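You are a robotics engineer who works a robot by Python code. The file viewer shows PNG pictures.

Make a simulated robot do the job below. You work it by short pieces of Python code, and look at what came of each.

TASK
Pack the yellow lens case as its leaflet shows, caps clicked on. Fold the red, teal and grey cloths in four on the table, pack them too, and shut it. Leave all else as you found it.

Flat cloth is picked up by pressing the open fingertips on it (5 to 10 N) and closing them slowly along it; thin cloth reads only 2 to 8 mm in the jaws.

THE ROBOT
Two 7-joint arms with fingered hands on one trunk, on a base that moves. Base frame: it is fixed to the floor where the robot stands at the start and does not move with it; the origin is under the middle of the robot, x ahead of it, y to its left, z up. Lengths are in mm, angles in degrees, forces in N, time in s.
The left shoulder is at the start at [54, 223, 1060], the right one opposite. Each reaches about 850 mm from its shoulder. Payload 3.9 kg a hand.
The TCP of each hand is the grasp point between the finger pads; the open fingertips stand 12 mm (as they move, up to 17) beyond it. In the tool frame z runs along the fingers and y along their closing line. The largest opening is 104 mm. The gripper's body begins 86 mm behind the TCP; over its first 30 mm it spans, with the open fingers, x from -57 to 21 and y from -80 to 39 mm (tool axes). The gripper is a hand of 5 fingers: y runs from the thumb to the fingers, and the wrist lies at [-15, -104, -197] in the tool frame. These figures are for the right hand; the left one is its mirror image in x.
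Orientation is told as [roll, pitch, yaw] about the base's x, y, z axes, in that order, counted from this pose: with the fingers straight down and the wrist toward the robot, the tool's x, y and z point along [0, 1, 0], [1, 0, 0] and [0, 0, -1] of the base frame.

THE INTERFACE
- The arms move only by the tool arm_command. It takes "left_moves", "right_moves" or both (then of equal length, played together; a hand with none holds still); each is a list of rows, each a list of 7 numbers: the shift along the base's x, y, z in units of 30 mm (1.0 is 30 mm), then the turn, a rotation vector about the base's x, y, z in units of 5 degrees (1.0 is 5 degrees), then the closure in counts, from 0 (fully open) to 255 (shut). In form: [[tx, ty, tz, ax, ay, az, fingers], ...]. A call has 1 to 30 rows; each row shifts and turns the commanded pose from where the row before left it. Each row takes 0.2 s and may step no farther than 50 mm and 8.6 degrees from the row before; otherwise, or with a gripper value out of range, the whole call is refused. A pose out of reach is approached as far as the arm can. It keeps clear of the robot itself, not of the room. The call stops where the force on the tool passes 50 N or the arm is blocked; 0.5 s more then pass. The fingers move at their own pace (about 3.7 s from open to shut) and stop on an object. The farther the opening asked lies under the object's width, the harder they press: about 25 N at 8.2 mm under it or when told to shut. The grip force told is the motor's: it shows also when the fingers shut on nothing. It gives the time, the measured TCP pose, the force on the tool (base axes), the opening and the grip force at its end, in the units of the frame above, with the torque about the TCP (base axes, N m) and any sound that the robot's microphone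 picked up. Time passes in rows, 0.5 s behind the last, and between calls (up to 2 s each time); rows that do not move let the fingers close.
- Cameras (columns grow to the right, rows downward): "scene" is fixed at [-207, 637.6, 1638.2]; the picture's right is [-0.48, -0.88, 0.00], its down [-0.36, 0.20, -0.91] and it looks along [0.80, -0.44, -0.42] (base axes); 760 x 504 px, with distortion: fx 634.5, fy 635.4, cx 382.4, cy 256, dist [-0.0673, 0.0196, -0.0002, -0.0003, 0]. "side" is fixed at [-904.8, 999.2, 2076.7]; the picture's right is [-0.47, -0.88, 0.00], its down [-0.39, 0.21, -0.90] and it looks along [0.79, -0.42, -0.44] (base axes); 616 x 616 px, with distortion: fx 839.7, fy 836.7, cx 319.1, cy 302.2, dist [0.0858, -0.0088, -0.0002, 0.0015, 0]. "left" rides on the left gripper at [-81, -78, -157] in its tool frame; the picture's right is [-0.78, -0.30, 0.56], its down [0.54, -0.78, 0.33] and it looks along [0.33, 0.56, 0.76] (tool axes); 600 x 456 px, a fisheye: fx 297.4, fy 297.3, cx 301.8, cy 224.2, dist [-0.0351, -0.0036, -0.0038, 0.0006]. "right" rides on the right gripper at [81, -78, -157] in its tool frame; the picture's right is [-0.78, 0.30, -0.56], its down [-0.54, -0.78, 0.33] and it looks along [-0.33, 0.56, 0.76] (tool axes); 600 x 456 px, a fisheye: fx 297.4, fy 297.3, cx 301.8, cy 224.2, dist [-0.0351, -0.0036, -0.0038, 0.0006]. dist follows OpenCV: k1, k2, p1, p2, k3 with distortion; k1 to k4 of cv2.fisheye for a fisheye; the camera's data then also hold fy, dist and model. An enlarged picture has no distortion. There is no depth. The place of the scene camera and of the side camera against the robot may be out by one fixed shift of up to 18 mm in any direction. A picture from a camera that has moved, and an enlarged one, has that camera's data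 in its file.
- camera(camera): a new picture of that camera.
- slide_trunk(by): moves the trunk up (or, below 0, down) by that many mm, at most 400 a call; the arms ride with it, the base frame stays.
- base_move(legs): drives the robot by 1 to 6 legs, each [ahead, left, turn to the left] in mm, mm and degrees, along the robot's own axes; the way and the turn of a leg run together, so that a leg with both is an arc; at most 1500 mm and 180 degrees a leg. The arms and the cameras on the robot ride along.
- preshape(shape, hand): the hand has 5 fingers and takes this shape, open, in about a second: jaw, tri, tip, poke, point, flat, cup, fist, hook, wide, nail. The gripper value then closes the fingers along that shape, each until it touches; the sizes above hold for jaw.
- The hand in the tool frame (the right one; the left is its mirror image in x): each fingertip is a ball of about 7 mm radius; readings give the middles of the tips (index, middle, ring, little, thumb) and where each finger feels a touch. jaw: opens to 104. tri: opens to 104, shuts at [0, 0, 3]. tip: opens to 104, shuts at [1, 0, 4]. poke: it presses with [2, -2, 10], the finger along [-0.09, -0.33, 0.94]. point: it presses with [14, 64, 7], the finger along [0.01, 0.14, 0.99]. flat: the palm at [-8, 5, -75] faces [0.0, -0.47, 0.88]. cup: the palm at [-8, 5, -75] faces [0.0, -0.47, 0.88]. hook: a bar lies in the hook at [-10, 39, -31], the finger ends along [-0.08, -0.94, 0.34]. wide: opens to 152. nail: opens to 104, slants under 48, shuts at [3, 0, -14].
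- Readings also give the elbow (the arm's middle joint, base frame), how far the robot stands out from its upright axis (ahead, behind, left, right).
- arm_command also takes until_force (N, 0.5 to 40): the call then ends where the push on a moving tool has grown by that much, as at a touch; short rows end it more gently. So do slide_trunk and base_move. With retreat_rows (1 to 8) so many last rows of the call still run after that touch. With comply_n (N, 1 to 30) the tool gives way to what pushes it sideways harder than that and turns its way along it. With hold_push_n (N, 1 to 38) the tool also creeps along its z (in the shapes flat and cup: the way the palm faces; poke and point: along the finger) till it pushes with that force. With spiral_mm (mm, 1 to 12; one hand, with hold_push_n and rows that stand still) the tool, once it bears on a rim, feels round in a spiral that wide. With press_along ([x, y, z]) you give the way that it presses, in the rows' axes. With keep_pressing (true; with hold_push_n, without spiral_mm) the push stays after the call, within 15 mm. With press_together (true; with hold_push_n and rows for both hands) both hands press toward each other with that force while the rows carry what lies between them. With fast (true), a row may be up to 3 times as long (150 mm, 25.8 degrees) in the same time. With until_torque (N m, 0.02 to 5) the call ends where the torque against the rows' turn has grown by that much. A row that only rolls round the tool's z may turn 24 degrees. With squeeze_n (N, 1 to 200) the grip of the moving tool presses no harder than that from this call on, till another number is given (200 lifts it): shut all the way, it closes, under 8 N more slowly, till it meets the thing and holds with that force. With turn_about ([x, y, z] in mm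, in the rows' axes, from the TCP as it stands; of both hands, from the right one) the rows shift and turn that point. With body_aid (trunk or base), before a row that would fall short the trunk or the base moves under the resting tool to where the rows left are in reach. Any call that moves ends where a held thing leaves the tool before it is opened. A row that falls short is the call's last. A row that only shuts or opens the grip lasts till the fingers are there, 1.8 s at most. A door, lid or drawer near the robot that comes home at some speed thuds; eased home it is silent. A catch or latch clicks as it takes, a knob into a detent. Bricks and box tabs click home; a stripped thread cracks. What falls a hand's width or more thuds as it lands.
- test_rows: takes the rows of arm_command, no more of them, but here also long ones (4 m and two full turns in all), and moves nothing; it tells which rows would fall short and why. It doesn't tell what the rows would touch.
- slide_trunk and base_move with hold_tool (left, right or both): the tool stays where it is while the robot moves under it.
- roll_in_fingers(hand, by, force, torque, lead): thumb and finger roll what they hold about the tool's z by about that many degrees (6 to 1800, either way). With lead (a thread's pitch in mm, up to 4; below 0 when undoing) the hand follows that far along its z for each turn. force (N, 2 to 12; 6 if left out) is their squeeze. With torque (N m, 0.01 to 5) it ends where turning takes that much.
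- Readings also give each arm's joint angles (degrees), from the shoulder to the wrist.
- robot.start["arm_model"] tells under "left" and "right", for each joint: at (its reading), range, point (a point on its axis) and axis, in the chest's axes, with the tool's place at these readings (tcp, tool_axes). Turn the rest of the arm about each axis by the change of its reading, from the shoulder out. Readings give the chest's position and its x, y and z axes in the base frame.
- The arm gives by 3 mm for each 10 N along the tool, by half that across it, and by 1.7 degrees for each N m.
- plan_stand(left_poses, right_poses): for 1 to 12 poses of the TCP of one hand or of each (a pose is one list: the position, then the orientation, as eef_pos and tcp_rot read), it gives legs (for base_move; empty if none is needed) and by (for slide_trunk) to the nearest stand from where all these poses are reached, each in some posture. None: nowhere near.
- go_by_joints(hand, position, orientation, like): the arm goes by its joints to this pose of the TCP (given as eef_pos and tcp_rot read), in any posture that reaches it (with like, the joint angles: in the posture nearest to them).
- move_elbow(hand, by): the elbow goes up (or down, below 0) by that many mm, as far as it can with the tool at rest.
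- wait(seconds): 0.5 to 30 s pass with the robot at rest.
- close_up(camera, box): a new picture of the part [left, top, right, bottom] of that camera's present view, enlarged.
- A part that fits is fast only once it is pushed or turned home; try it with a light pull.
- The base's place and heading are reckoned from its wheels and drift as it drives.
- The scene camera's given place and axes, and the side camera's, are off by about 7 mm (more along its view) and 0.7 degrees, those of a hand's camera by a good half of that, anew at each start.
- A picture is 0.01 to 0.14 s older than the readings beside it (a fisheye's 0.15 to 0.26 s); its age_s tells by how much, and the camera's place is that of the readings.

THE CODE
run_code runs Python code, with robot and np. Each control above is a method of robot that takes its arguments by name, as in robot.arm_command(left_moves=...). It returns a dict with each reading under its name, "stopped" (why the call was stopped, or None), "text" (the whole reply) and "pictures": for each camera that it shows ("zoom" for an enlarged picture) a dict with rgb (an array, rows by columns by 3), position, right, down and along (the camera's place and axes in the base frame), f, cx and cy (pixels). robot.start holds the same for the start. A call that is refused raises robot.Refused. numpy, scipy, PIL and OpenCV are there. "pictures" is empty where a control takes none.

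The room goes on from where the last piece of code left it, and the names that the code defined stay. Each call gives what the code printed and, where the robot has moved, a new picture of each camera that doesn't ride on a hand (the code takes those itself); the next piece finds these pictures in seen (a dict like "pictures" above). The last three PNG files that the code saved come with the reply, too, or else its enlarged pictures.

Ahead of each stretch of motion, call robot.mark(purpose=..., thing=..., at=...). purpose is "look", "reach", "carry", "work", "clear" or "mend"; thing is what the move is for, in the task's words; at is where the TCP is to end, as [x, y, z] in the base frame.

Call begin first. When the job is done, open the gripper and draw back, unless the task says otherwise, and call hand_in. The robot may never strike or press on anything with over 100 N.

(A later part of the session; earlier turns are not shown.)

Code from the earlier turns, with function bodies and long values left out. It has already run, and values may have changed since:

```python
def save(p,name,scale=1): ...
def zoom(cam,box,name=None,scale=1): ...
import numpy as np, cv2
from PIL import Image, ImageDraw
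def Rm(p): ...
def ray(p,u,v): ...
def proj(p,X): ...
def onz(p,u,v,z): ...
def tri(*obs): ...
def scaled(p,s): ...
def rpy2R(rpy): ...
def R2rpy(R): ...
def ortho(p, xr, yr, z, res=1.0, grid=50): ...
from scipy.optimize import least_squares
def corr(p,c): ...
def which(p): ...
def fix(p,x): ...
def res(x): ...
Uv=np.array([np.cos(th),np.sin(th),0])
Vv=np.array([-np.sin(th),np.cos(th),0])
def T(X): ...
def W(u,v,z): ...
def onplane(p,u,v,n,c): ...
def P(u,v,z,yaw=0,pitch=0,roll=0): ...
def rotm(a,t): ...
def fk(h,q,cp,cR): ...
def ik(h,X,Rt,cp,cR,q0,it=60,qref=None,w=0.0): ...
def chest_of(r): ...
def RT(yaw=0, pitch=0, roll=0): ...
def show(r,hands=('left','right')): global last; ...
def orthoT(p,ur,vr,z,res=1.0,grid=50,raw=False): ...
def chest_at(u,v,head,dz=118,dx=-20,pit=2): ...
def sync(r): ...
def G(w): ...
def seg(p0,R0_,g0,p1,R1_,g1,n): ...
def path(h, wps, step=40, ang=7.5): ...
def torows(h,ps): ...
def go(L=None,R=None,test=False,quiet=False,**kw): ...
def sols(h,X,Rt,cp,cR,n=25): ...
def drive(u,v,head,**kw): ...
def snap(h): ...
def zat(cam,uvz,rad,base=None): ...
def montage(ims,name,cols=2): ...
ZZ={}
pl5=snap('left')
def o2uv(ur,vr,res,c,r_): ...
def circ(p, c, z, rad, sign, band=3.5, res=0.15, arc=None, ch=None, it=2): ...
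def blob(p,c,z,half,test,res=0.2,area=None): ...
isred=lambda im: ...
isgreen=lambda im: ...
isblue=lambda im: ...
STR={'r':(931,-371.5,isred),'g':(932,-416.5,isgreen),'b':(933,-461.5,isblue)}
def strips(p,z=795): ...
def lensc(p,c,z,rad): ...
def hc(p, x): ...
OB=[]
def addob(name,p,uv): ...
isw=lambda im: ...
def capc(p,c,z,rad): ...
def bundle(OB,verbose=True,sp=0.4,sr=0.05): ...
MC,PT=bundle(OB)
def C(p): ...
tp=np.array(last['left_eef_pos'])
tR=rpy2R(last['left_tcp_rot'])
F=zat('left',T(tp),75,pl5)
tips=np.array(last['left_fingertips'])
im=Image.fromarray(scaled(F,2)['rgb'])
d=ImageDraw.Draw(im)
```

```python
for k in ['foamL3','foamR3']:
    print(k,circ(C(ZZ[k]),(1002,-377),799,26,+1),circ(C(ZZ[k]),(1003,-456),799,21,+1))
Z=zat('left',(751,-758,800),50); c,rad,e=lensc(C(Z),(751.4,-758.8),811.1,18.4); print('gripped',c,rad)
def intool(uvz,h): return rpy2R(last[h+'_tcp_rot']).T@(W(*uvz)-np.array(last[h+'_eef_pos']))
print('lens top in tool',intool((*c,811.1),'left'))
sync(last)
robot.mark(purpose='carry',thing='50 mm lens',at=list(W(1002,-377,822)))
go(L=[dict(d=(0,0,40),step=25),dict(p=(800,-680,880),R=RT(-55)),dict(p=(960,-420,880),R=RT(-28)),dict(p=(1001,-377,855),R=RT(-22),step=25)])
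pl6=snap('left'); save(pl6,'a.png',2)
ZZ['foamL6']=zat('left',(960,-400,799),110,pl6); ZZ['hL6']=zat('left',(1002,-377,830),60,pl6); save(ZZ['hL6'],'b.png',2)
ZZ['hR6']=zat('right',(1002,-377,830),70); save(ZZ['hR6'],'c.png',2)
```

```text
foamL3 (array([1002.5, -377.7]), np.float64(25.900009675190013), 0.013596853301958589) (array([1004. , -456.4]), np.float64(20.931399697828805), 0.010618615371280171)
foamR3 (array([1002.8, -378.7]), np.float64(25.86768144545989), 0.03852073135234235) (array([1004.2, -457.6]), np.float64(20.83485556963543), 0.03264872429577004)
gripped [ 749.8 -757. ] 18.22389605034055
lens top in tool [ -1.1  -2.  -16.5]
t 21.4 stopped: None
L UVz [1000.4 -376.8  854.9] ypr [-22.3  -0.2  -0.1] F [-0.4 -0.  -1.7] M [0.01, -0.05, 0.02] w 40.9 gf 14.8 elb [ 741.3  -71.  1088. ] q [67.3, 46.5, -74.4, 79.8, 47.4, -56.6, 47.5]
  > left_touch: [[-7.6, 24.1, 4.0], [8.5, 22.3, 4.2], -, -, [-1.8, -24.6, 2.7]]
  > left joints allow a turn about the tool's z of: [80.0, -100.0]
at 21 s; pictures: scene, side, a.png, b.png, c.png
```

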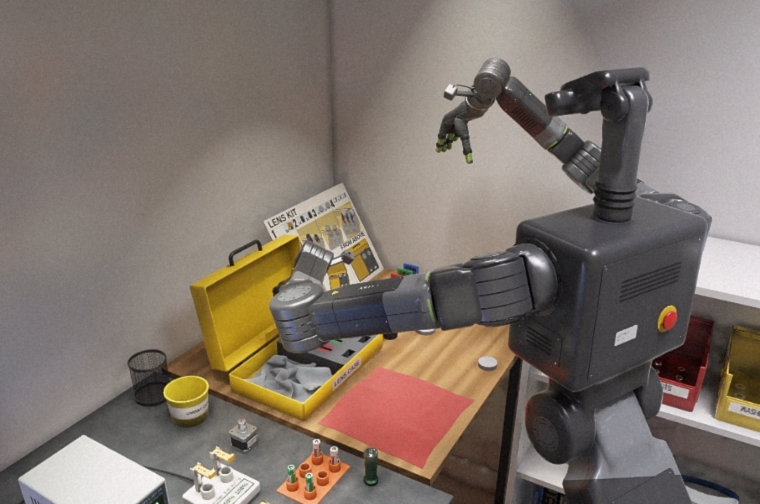

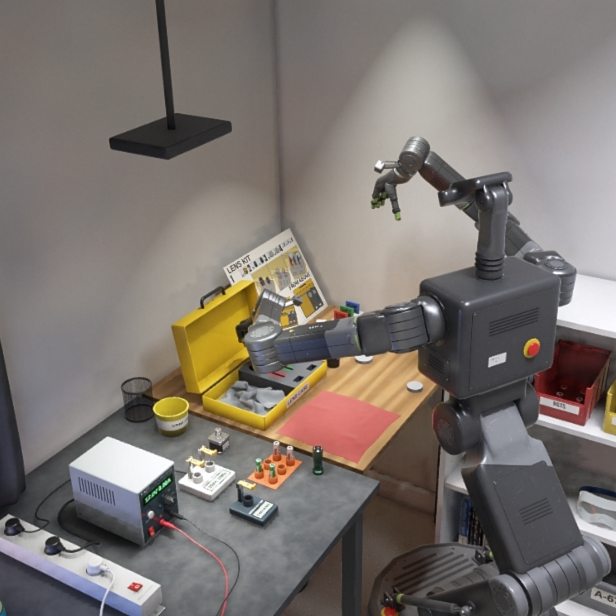

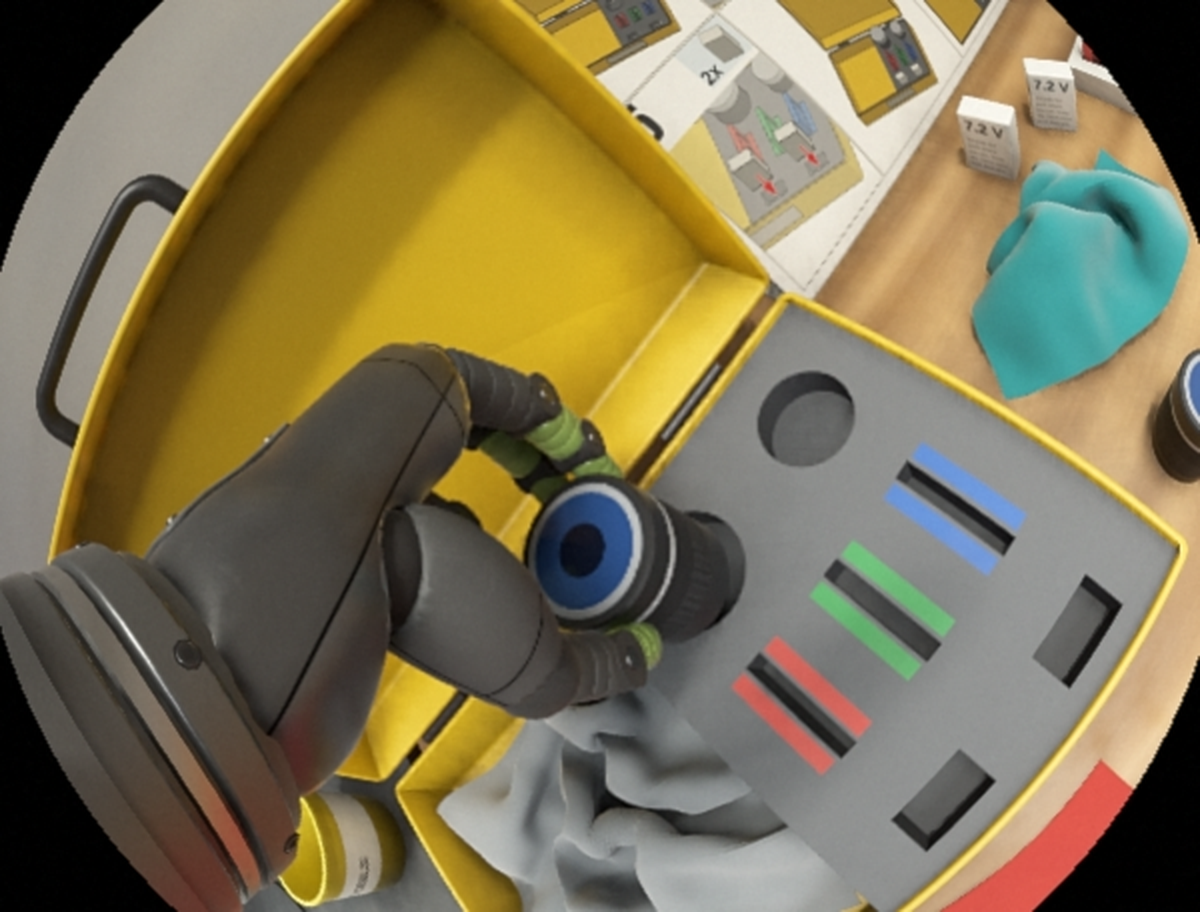

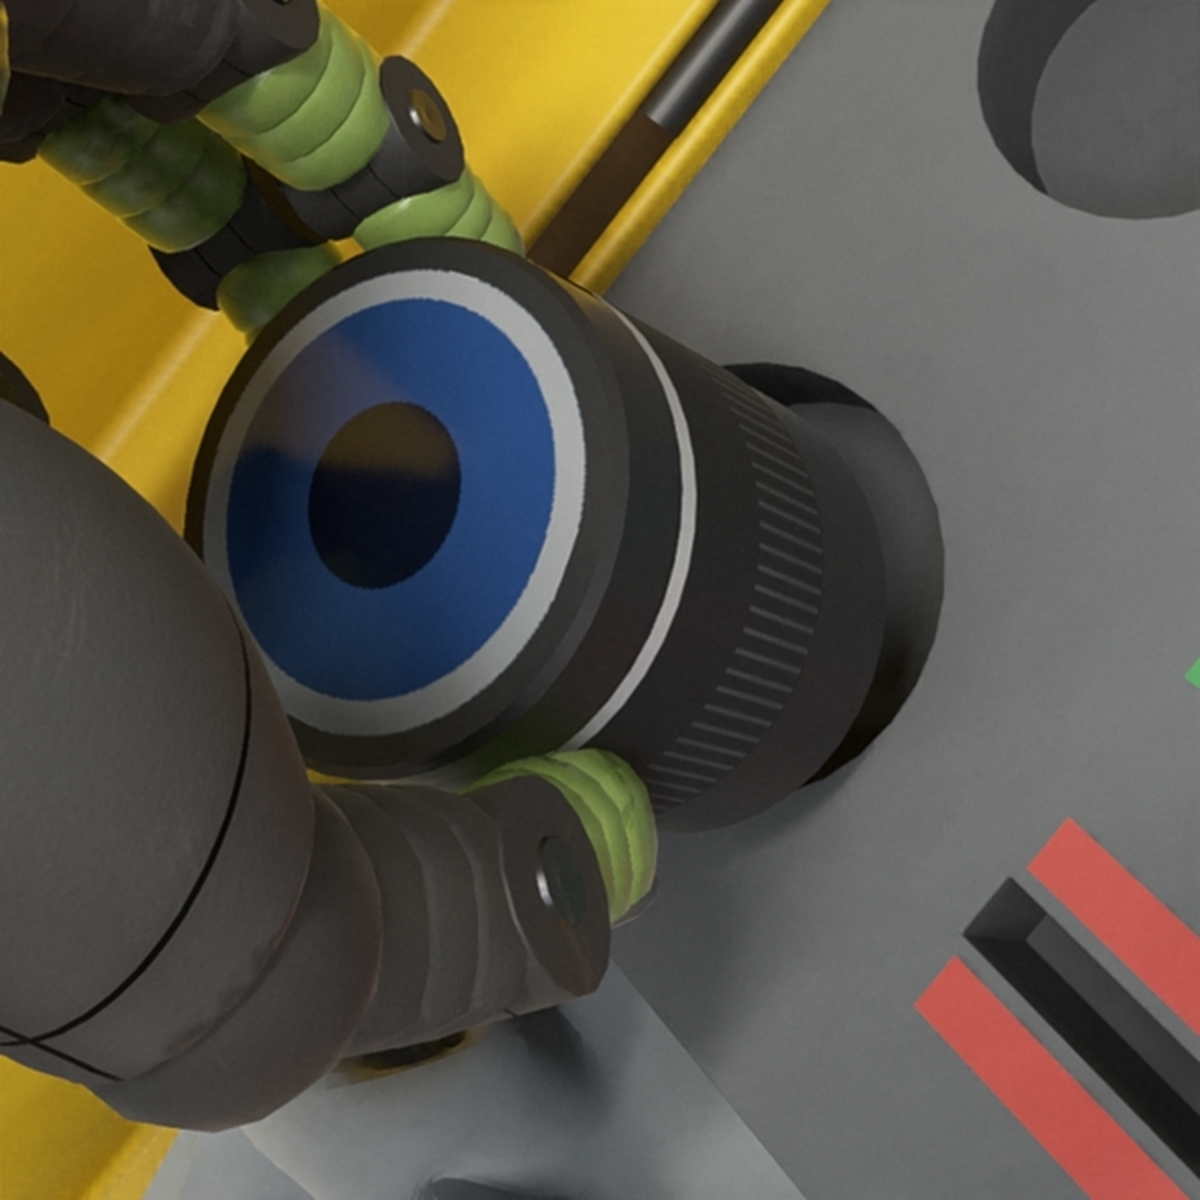

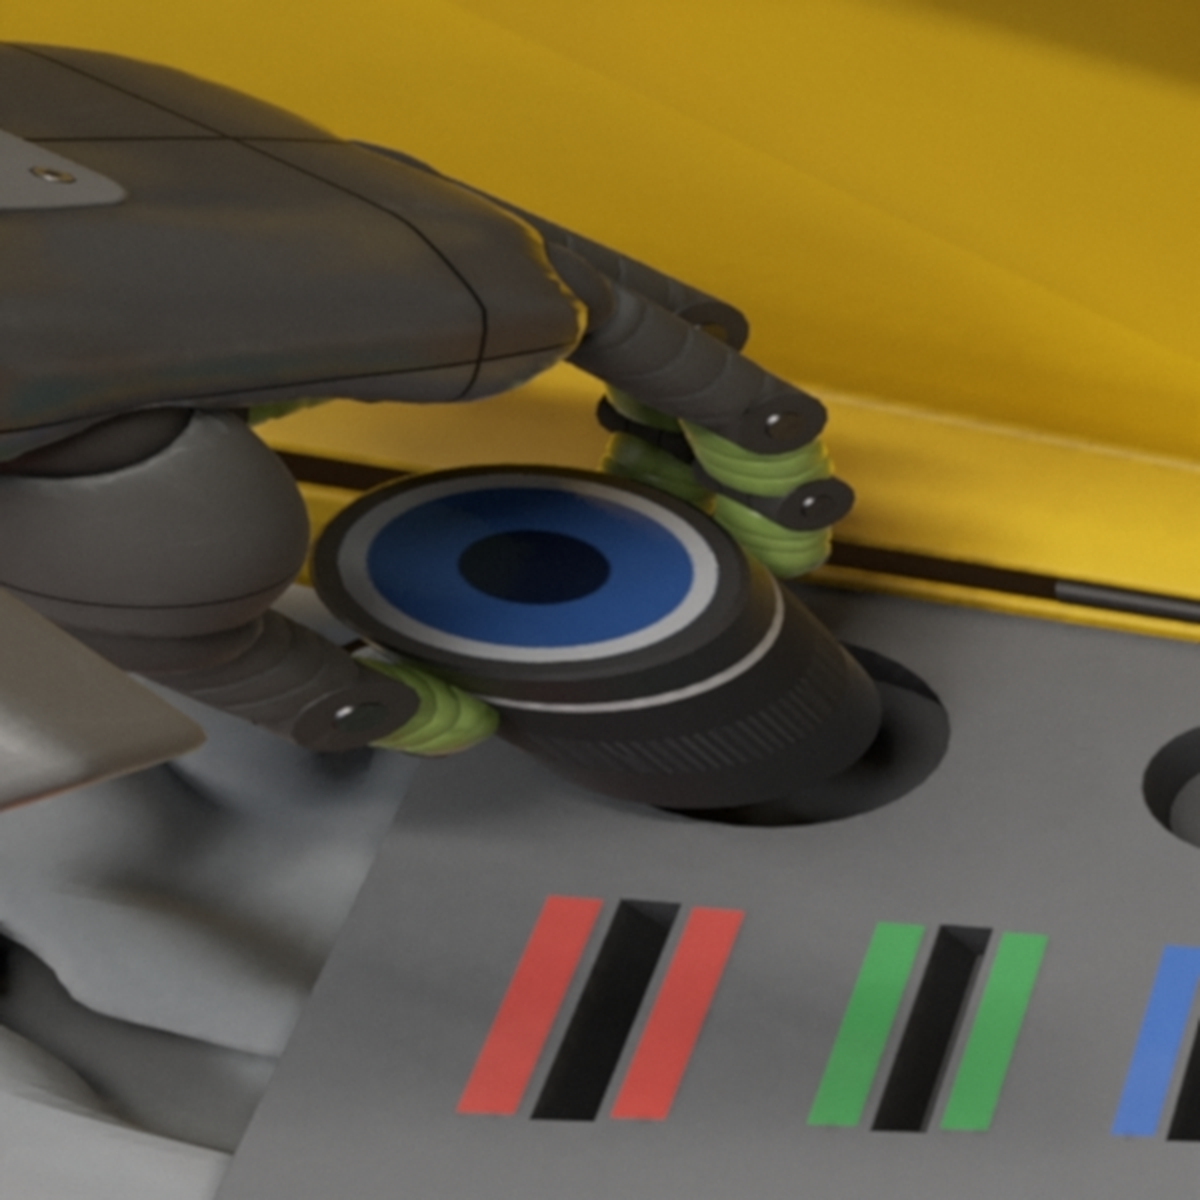

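```python
ZZ['foamR6']=zat('right',(940,-418,799),125)
for k in ['foamL6','foamR6']:
    s=strips(ZZ[k],799); print(k,list(s))
    for n,uv in s.items(): addob(n,ZZ[k],uv)
for k in ['hL6','hR6']:
    c,rad,e=circ(ZZ[k],(999,-377),871.5,18.3,+1,band=2.2,it=3); print(k,c,rad,e); addob('held1',ZZ[k],proj(ZZ[k],W(*c,871.5)))
MC,PT=bundle(OB)
zf=np.mean([PT[k][2] for k in PT if k[0]=='s']); print('foam z',zf)
print('hole S',circ(C(ZZ['foamL6']),(1004,-457),zf,21,+1),circ(C(ZZ['foamR6']),(1004,-457),zf,21,+1))
print('hole L',[circ(C(ZZ[k]),(1002.5,-378),zf,26,+1)[0] for k in ['foamL3','foamR3']])
def overlay(p,items,s=2):
    q=scaled(p,s); im=Image.fromarray(q['rgb']); d=ImageDraw.Draw(im)
    for pts,col in items:
        uv=proj(q,[W(*x) for x in pts]); d.line([tuple(a) for a in uv],fill=col,width=1)
    return im
def ring(c,r): return [(c[0]+r*np.cos(t),c[1]+r*np.sin(t),c[2]) for t in np.linspace(0,2*np.pi,73)]
h=PT['held1']; it=[(ring(h-[0,0,60],24.7),'cyan'),(ring(h,18.3),'red'),(ring((1002.6,-378,zf),25.9),'yellow')]
overlay(C(ZZ['hL6']),it).save('a.png'); overlay(C(ZZ['hR6']),it).save('b.png')
```

```text
foamL6 ['sr1', 'sr0', 'sg1', 'sg0', 'sb1', 'sb0']
foamR6 ['sr1', 'sr0', 'sg1', 'sg0', 'sb0', 'sb1']
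hL6 [ 998.1 -377.1] 18.03535130132949 0.0032845266281888996
hR6 [ 998.4 -376.2] 18.25764340078783 0.012729075479750662
left [-0.02, 1.99, -0.33, -0.28, -0.15, -0.08] +- [1.4, 1.4, 1.82, 0.12, 0.09, 0.11]
right [-0.27, 1.58, 0.28, -0.23, -0.04, 0.09] +- [1.71, 1.93, 1.83, 0.17, 0.14, 0.12]
rms 0.04 max 0.08
   left [ 914.3 -200.5 1153. ] [ 0.1 -0.2  0.1] [-0.02, -0.04, -0.03]
   left [ 869.6 -430.3  932. ] [-0.1 -0.  -0.7] [0.01, 0.02, -0.0]
   left [ 749.8 -759.7  852. ] [-0.1 -0.1  0.3] [-0.0, 0.0, 0.02]
   left [1000.6 -377.2  855. ] [0.  0.3 0.1] [0.02, 0.01, 0.01]
   right [ 778.5 -737.3 1207. ] [ 0.1 -0.2 -0.1] [-0.02, -0.02, -0.01]
   right [ 778.8 -738.6 1206. ] [-0.1  0.1  0.1] [0.02, 0.01, 0.01]
capL [ 794.  -642.9  763. ]; held1 [1003.2 -376.7  868.2]; l25 [ 858.9 -566.5  801.9]; l50 [ 753.3 -761.4  810.8]; sb0 [ 935.8 -455.8  797.7]; sb1 [ 936.  -474.8  797.8]; sg0 [ 935.1 -410.7  797.6]; sg1 [ 935.3 -429.7  797.7]; sr0 [ 934.4 -365.6  797.5]; sr1 [ 934.7 -384.6  797.6]; 
foam z 797.6375422709983
hole S (array([1007.4, -460.4]), np.float64(20.93469772287983), 0.06511843443576915) (array([1007.6, -460.8]), np.float64(20.860222596943228), 0.055824501022966544)
hole L [array([1006.1, -380.1]), array([1006.2, -380.7])]
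at 21 s; pictures: a.png, b.png
```

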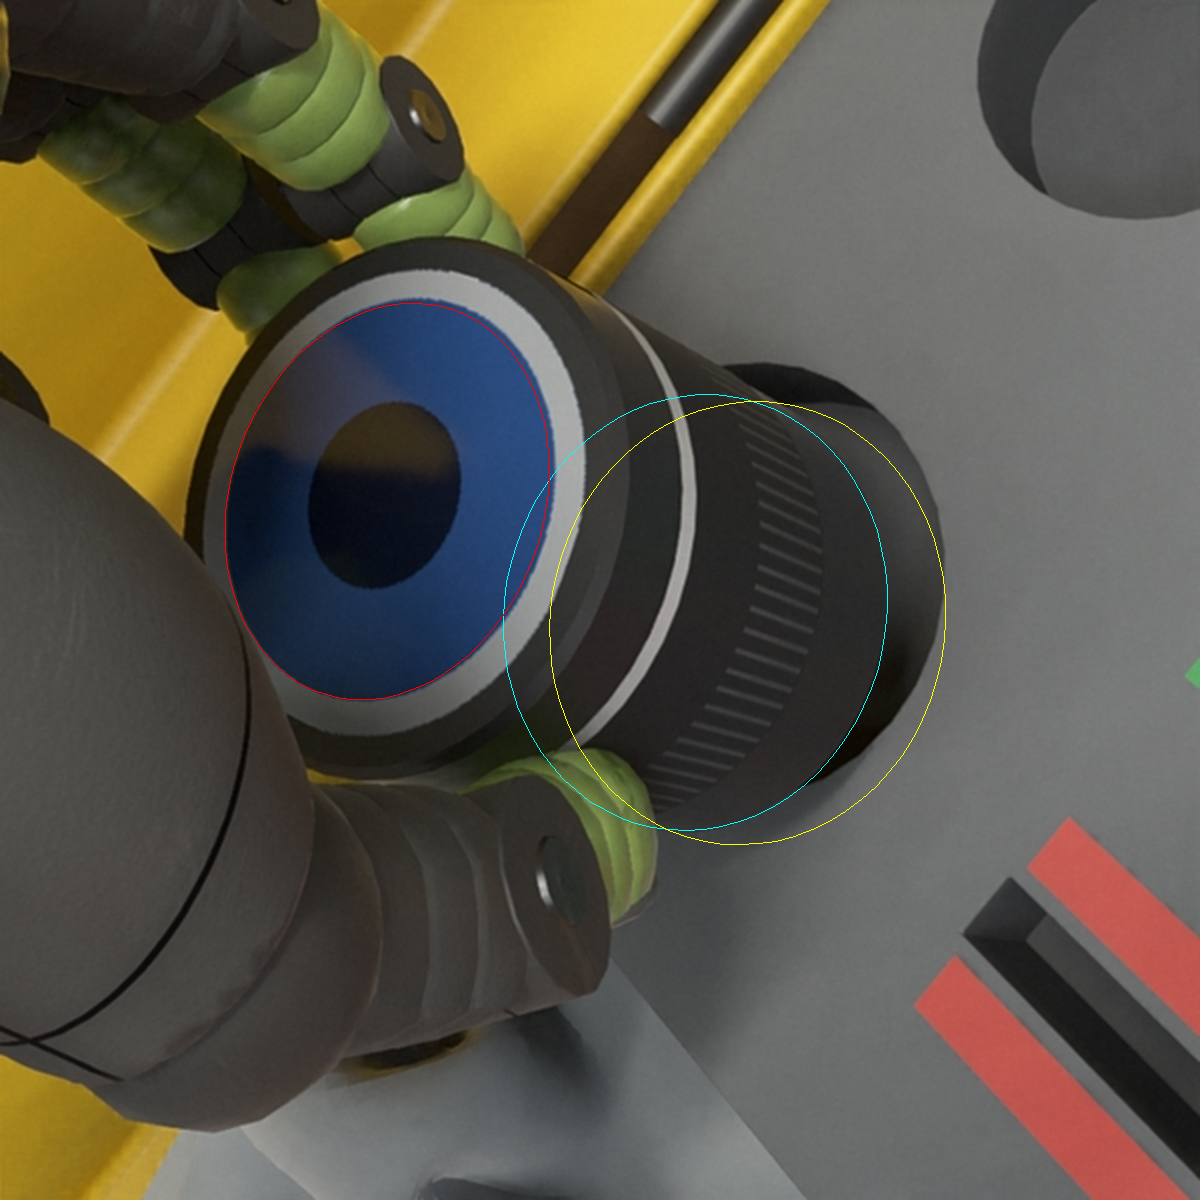

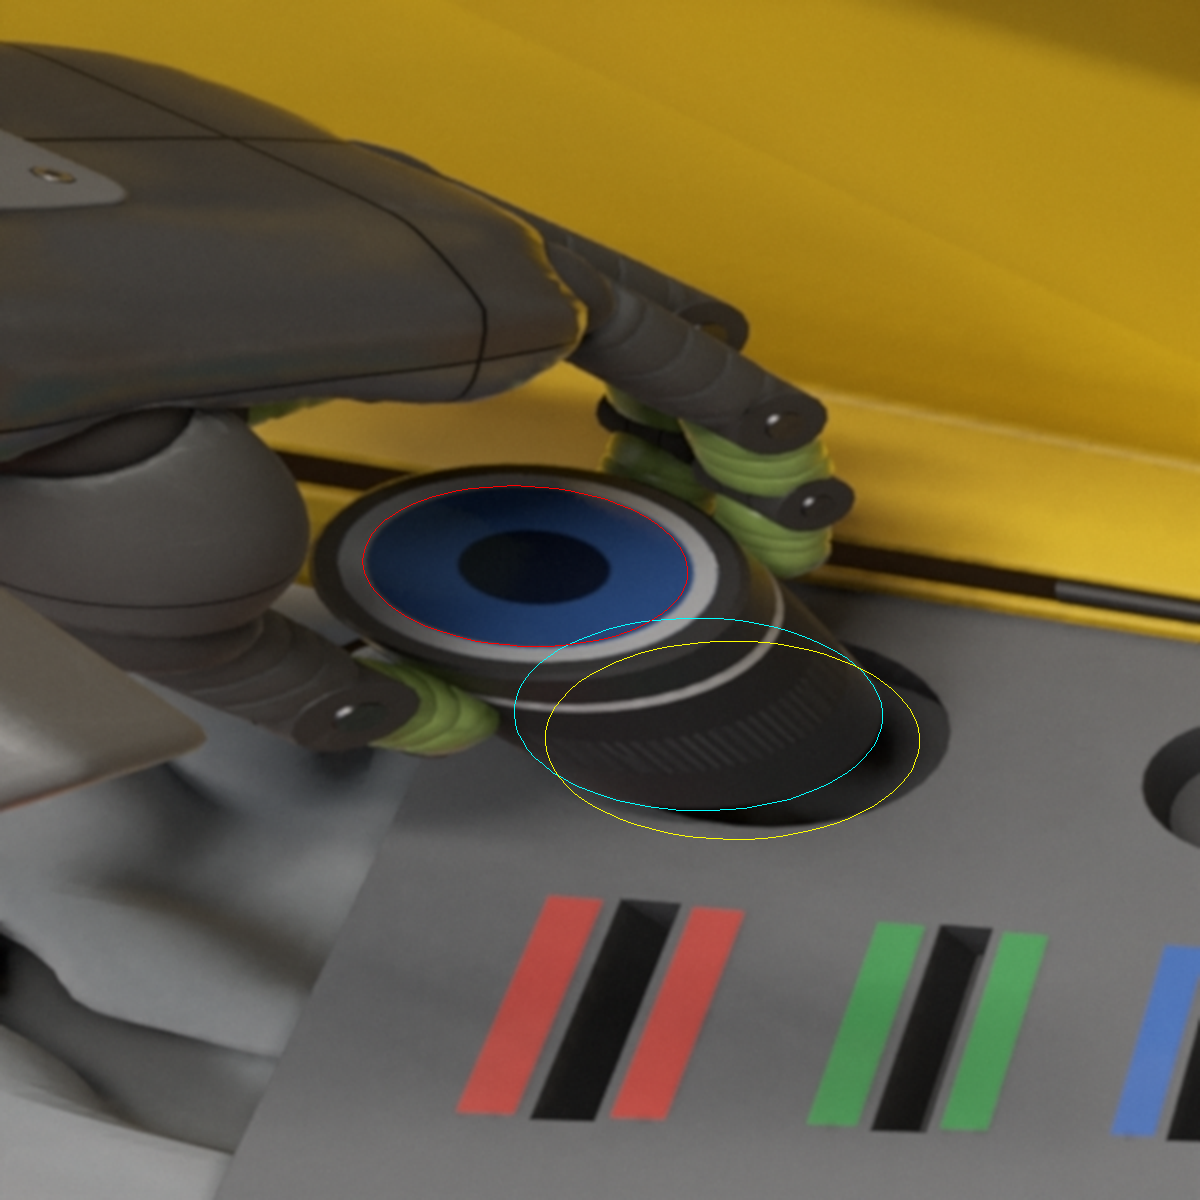

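```python
rs=[]
for k in ['l50L3','l50R3','l50L4','l50L5']:
    c,rad,e=circ(C(ZZ[k]),PT['l50'][:2],PT['l50'][2],18.3,+1,band=1.5); rs.append(rad); print(k,c,round(rad,2))
RB50=np.mean(rs[1:])
def sized(p,c,z,R_,sign,**kw):
    for i in range(3):
        c,rad,e=circ(p,c,z,R_,sign,band=1.5,**kw); o=T(p['position']); X=np.r_[c,z]; X=o+(X-o)*R_/rad; c,z=X[:2],X[2]
    return X
p=C(ZZ['hL6']); top=sized(p,PT['held1'][:2],PT['held1'][2],RB50,+1); print('top',top, 'tool',intool(top,'left'))
print('bottom arc',circ(p,top[:2],top[2]-60,24.8,+1,band=1.5,arc=(190,290)))
print('hole arc',circ(p,(1006,-380.4),zf,26,+1,band=1.5,arc=(190,320)))
orthoT(p,(970,1040),(-415,-345),top[2]-60,0.1,grid=5).save('a.png')
```

```text
l50L3 [ 753.4 -760.4] 18.38
l50R3 [ 753.2 -761. ] 18.38
l50L4 [ 753.5 -762.3] 18.46
l50L5 [ 753.2 -761.3] 18.31
top [1002.2 -377.5  869.5] tool [ -0.    2.  -14.6]
bottom arc (array([1001.4, -380.4]), np.float64(21.140842110201767), 0.0996550215713441)
hole arc (array([1006.1, -381.6]), np.float64(25.907833583978448), 0.03161397054492454)
at 21 s; pictures: a.png
```

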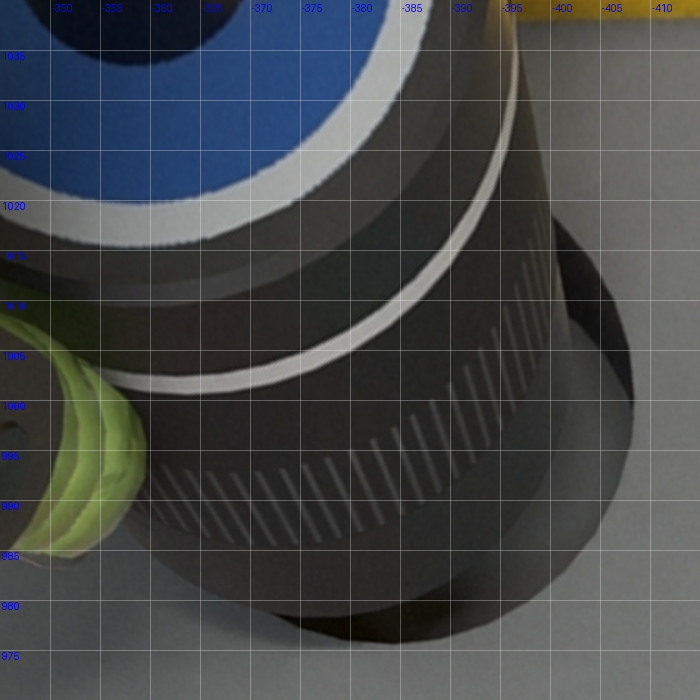

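```python
sync(last)
go(L=[dict(d=(3.3,-4.3,-5),n=2),dict(d=(0,0,-32),step=6)],until_force=5)
Z=zat('left',(1005,-381,815),60); save(Z,'a.png',1.5)
```

```text
t 24.1 stopped: stopped in row 8 (left hand): the force on the tool changed by as much as was asked; the commanded pose now lies on the row's line, as far along as the tool got
L UVz [1004.4 -380.8  820.8] ypr [-22.3  -0.1  -0.1] F [0.8 0.9 0.3] M [0.03, 0.05, -0.01] w 40.6 gf 15.1 elb [ 740.5  -82.1 1076. ] q [65.7, 44.2, -76.5, 75.2, 46.1, -52.2, 48.1]
  > left_touch: [[-8.0, 23.8, 4.3], [7.6, 22.8, 3.9], -, -, [-0.9, -24.8, 2.5]]
  > left joints allow a turn about the tool's z of: [80.0, -90.0]
  > stopped in row 8 (left hand): the force on the tool changed by as much as was asked; the commanded pose now lies on the row's line, as far along as the tool got
at 24 s; pictures: scene, side, a.png
```

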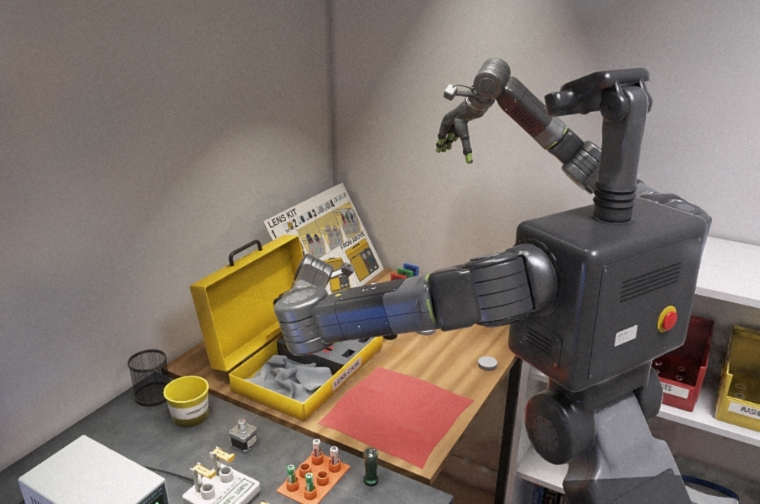

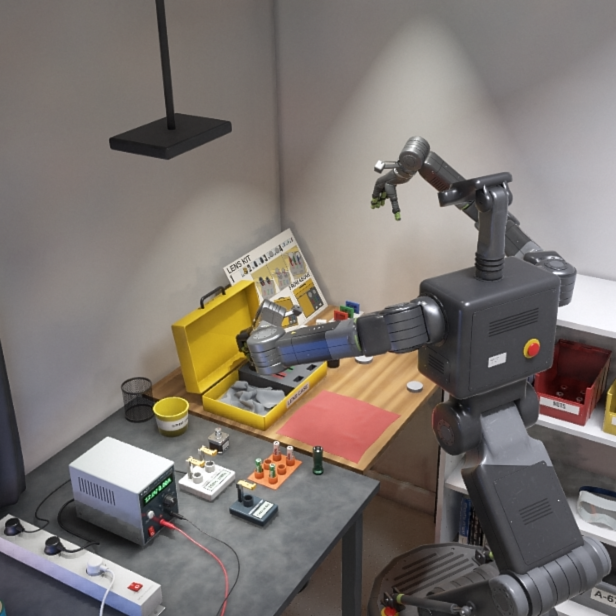

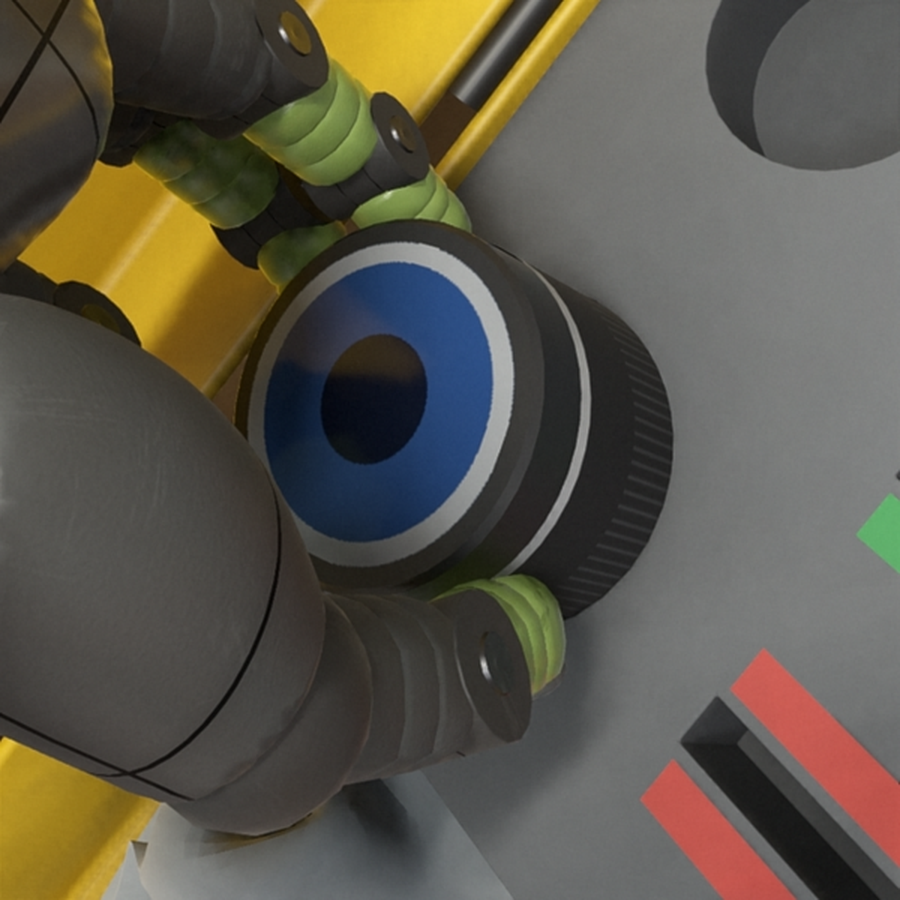

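```python
sync(last)
robot.mark(purpose='clear',thing='50 mm lens',at=list(W(1004,-381,865)))
go(L=[dict(g=G(60),n=1),dict(d=(0,0,45),step=25)],quiet=True)
ZZ['l50in7']=zat('left',(1006,-381,830),50); ZZ['foamL7']=zat('left',(960,-410,799),110)
robot.mark(purpose='reach',thing='25 mm lens',at=list(W(858,-565,789)))
go(L=[dict(p=(950,-450,870),R=RT(-42)),dict(p=(858,-565,835),R=RT(-75))])
pl8=snap('left'); save(pl8,'a.png',2)
ZZ['l25L8']=zat('left',(858,-565,795),45,pl8); ZZ['capLL8']=zat('left',(793,-642,762),45,pl8); ZZ['batL8']=zat('left',(1000,-690,780),70,pl8)
k='l25L8'; c,rad,e=lensc(ZZ[k],(857,-565),802,14.7); print(k,c,rad,e); addob('l25',ZZ[k],proj(ZZ[k],W(*c,802)))
k='capLL8'; c,rad,e=capc(ZZ[k],(792,-641),763,28); print(k,c,rad,e); addob('capL',ZZ[k],proj(ZZ[k],W(*c,763)))
for n,uv in strips(ZZ['foamL7'],798).items(): addob(n,ZZ['foamL7'],uv)
ZZ['l50inR8']=zat('right',(1006,-381,830),60); save(ZZ['l50inR8'],'b.png')
MC,PT=bundle(OB)
```

```text
t 29.5 stopped: None
L UVz [ 858.3 -564.8  834.7] ypr [-74.7   0.    0.1] F [ 0.8 -0.4  0.7] M [0.14, 0.1, -0.02] w 61.2 gf 0.1 elb [ 748.7 -173.3 1071. ] q [69.1, 28.4, -79.8, 76.0, 70.0, -47.1, 1.0]
  > left joints allow a turn about the tool's z of: [60.0, -140.0]
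l25L8 [ 858.1 -564.3] 14.603192943034006 0.0008167179496414434
capLL8 [ 793.6 -639.6] 27.66147223365122 0.00396604365655584
left [-1.09, 0.47, -0.57, -0.34, -0.08, -0.07] +- [0.85, 0.87, 1.82, 0.1, 0.08, 0.09]
right [-0.94, 0.71, 0.48, -0.2, 0.01, 0.09] +- [1.45, 1.65, 1.83, 0.16, 0.13, 0.1]
rms 0.04 max 0.07
   left [ 914.3 -200.5 1153. ] [ 0.1 -0.1  0.1] [-0.01, -0.03, -0.02]
   left [ 869.6 -430.3  932. ] [ 0.1 -0.  -1. ] [0.02, 0.01, 0.01]
   left [ 858.7 -564.9  835. ] [-0.1  0.2  0.2] [-0.0, 0.01, -0.0]
   left [ 749.8 -759.7  852. ] [-0.  -0.2  0.2] [-0.01, -0.0, 0.01]
   left [1000.6 -377.2  855. ] [0.4 0.8 0.1] [0.04, 0.01, 0.01]
   left [1004.1 -379.3  866. ] [-0.5 -0.6  0.1] [-0.04, 0.0, -0.01]
   right [ 778.5 -737.3 1207. ] [ 0.1 -0.2 -0.1] [-0.02, -0.02, -0.02]
   right [ 778.8 -738.6 1206. ] [-0.1  0.1  0.1] [0.02, 0.01, 0.01]
capL [ 792.9 -642.4  763.2]; held1 [1002.1 -376.4  868.4]; l25 [ 857.8 -566.2  802. ]; l50 [ 752.2 -760.9  810.7]; sb0 [ 934.7 -455.4  798. ]; sb1 [ 934.9 -474.4  798. ]; sg0 [ 934.  -410.3  797.9]; sg1 [ 934.2 -429.4  798. ]; sr0 [ 933.3 -365.3  797.8]; sr1 [ 933.5 -384.3  797.9];
at 30 s; pictures: scene, side, a.png, b.png
```

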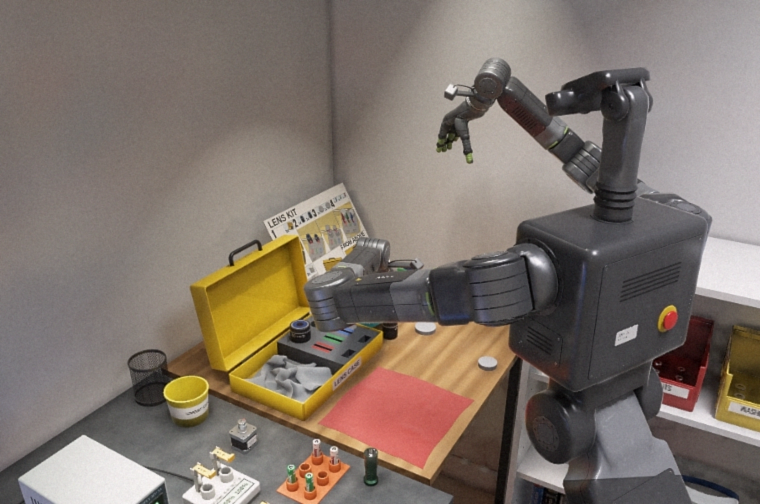

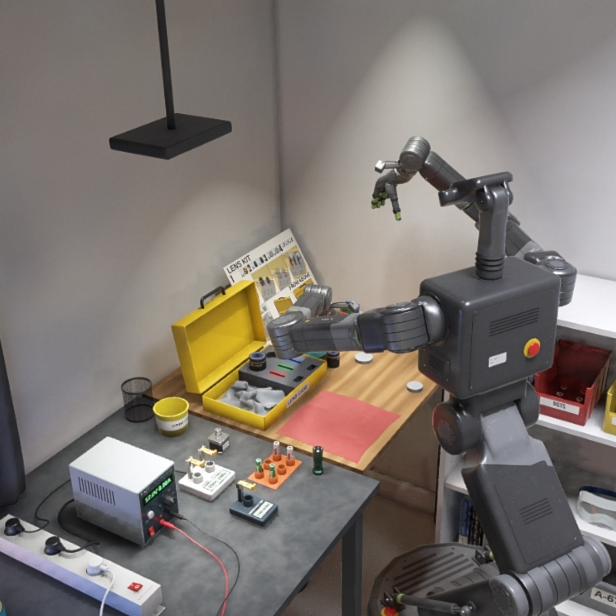

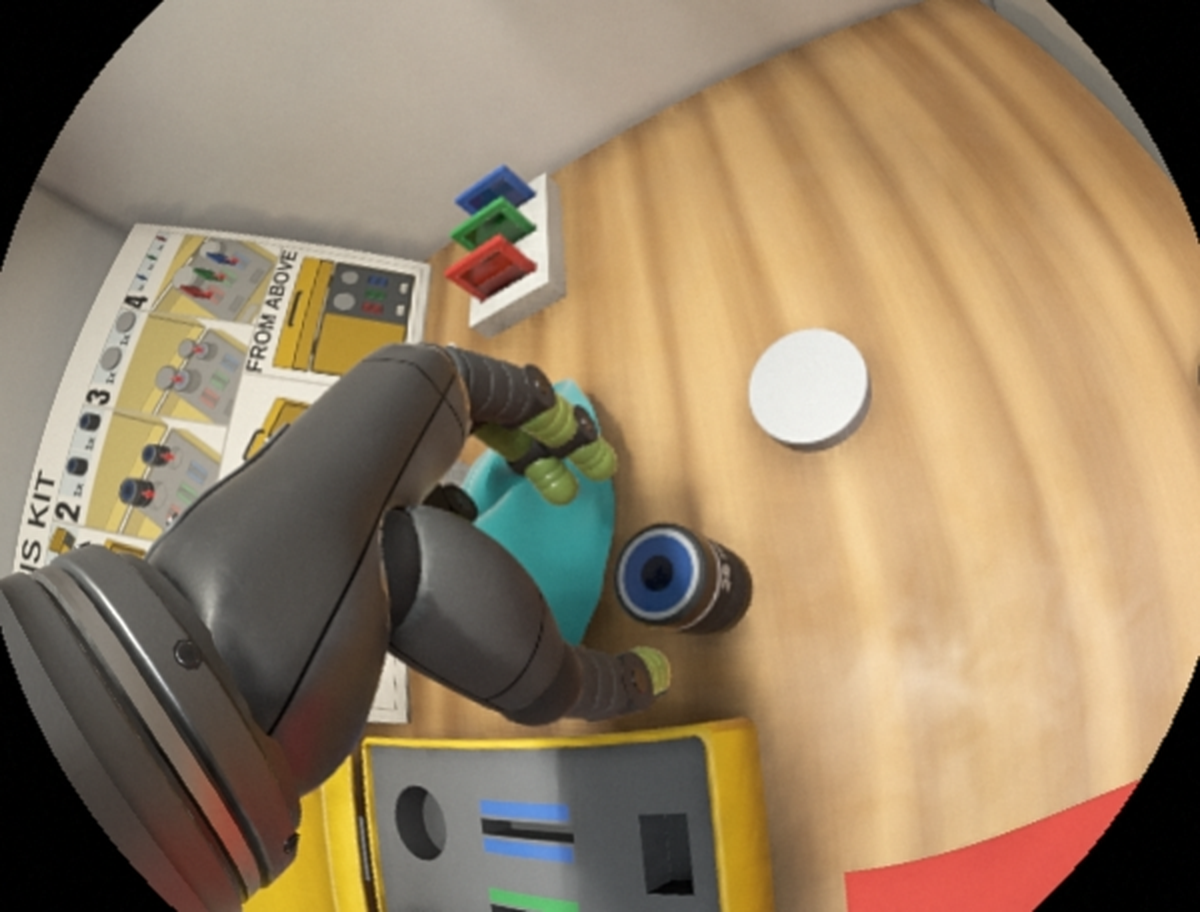

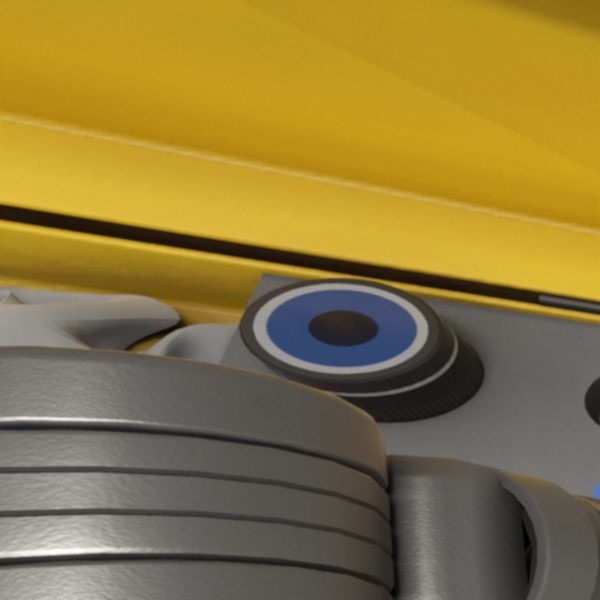

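```python
RB25=np.mean([circ(C(ZZ[k]),PT['l25'][:2],PT['l25'][2],14.7,+1,band=1.5)[1] for k in ['l25L3','l25R3','l25L4','l25L8']]); print(RB25)
sync(last)
go(L=[dict(p=(857.8,-566.2,789),R=RT(-75),g=G(54),step=20)],quiet=True)
go(L=[dict(g=255,n=1)],squeeze_n=15)
assert last['left_grip_width']>25
sync(last)
robot.mark(purpose='carry',thing='25 mm lens',at=list(W(1006,-460,815)))
go(L=[dict(d=(0,0,65),step=25),dict(p=(960,-490,865),R=RT(-42)),dict(p=(1006,-460,846),R=RT(-27),step=25)])
ZZ['foamL9']=zat('left',(960,-430,799),110); ZZ['hL9']=zat('left',(1006,-460,825),55); ZZ['hR9']=zat('right',(1006,-460,825),70)
p=C(ZZ['hL9']); top=sized(p,(1005,-460),858,RB25,+1); print('top',top,'tool',intool(top,'left'))
hs=circ(p,(1006,-460),798,21,+1,band=2.5,arc=(190,320)); print('hole arc',hs)
print({n:T(onz(C(ZZ['foamL9']),*uv,798))-PT[n] for n,uv in strips(ZZ['foamL9'],798).items()})
it=[(ring(top-[0,0,52],19.9),'cyan'),(ring(top,RB25),'red'),(ring((*hs[0],798),20.9),'yellow')]
overlay(p,it).save('a.png'); overlay(C(ZZ['hR9']),it).save('b.png')
```

```text
14.729367848770528
t 32.8 stopped: None
L UVz [ 857.4 -565.8  788.6] ypr [-75.2   0.1   0. ] F [ 0.8 -0.1  0.5] M [0.1, 0.09, -0.01] w 31.8 gf 15.0 elb [ 739.9 -182.1 1049. ] q [65.0, 26.1, -80.2, 70.7, 69.6, -42.8, -2.9]
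  > left_touch: [[-7.0, 18.2, 3.9], [8.2, 17.8, 3.6], -, -, [-0.5, -19.3, 3.3]]
  > left joints allow a turn about the tool's z of: [50.0, -130.0]
t 35.5 stopped: None
L UVz [1006.5 -460.   847. ] ypr [-26.7   0.   -0.1] F [ 0.   0.  -0.8] M [0.0, 0.0, 0.01] w 31.8 gf 14.9 elb [ 754.3 -146.4 1085. ] q [71.1, 33.4, -77.5, 66.5, 49.2, -54.2, 43.3]
  > left_touch: [[-7.7, 17.7, 4.3], [8.0, 17.9, 4.1], -, -, [-0.1, -19.6, 3.0]]
  > left joints allow a turn about the tool's z of: [60.0, -80.0]
top [ 991.9 -463.9  877.6] tool [-10.1 -11.3 -30.6]
hole arc (array([1007.4, -459.5]), np.float64(20.794841849998125), 0.004546435076846933)
{'sr1': array([ 0.4, -1.2,  0.1]), 'sr0': array([ 0.2, -1.3,  0.2]), 'sg1': array([ 1.1, -0.9, -0. ]), 'sg0': array([ 0.8, -1. ,  0.1]), 'sb1': array([ 1.6, -0.5, -0. ]), 'sb0': array([ 1.4, -0.7,  0. ])}
at 35 s; pictures: scene, side, a.png, b.png
```

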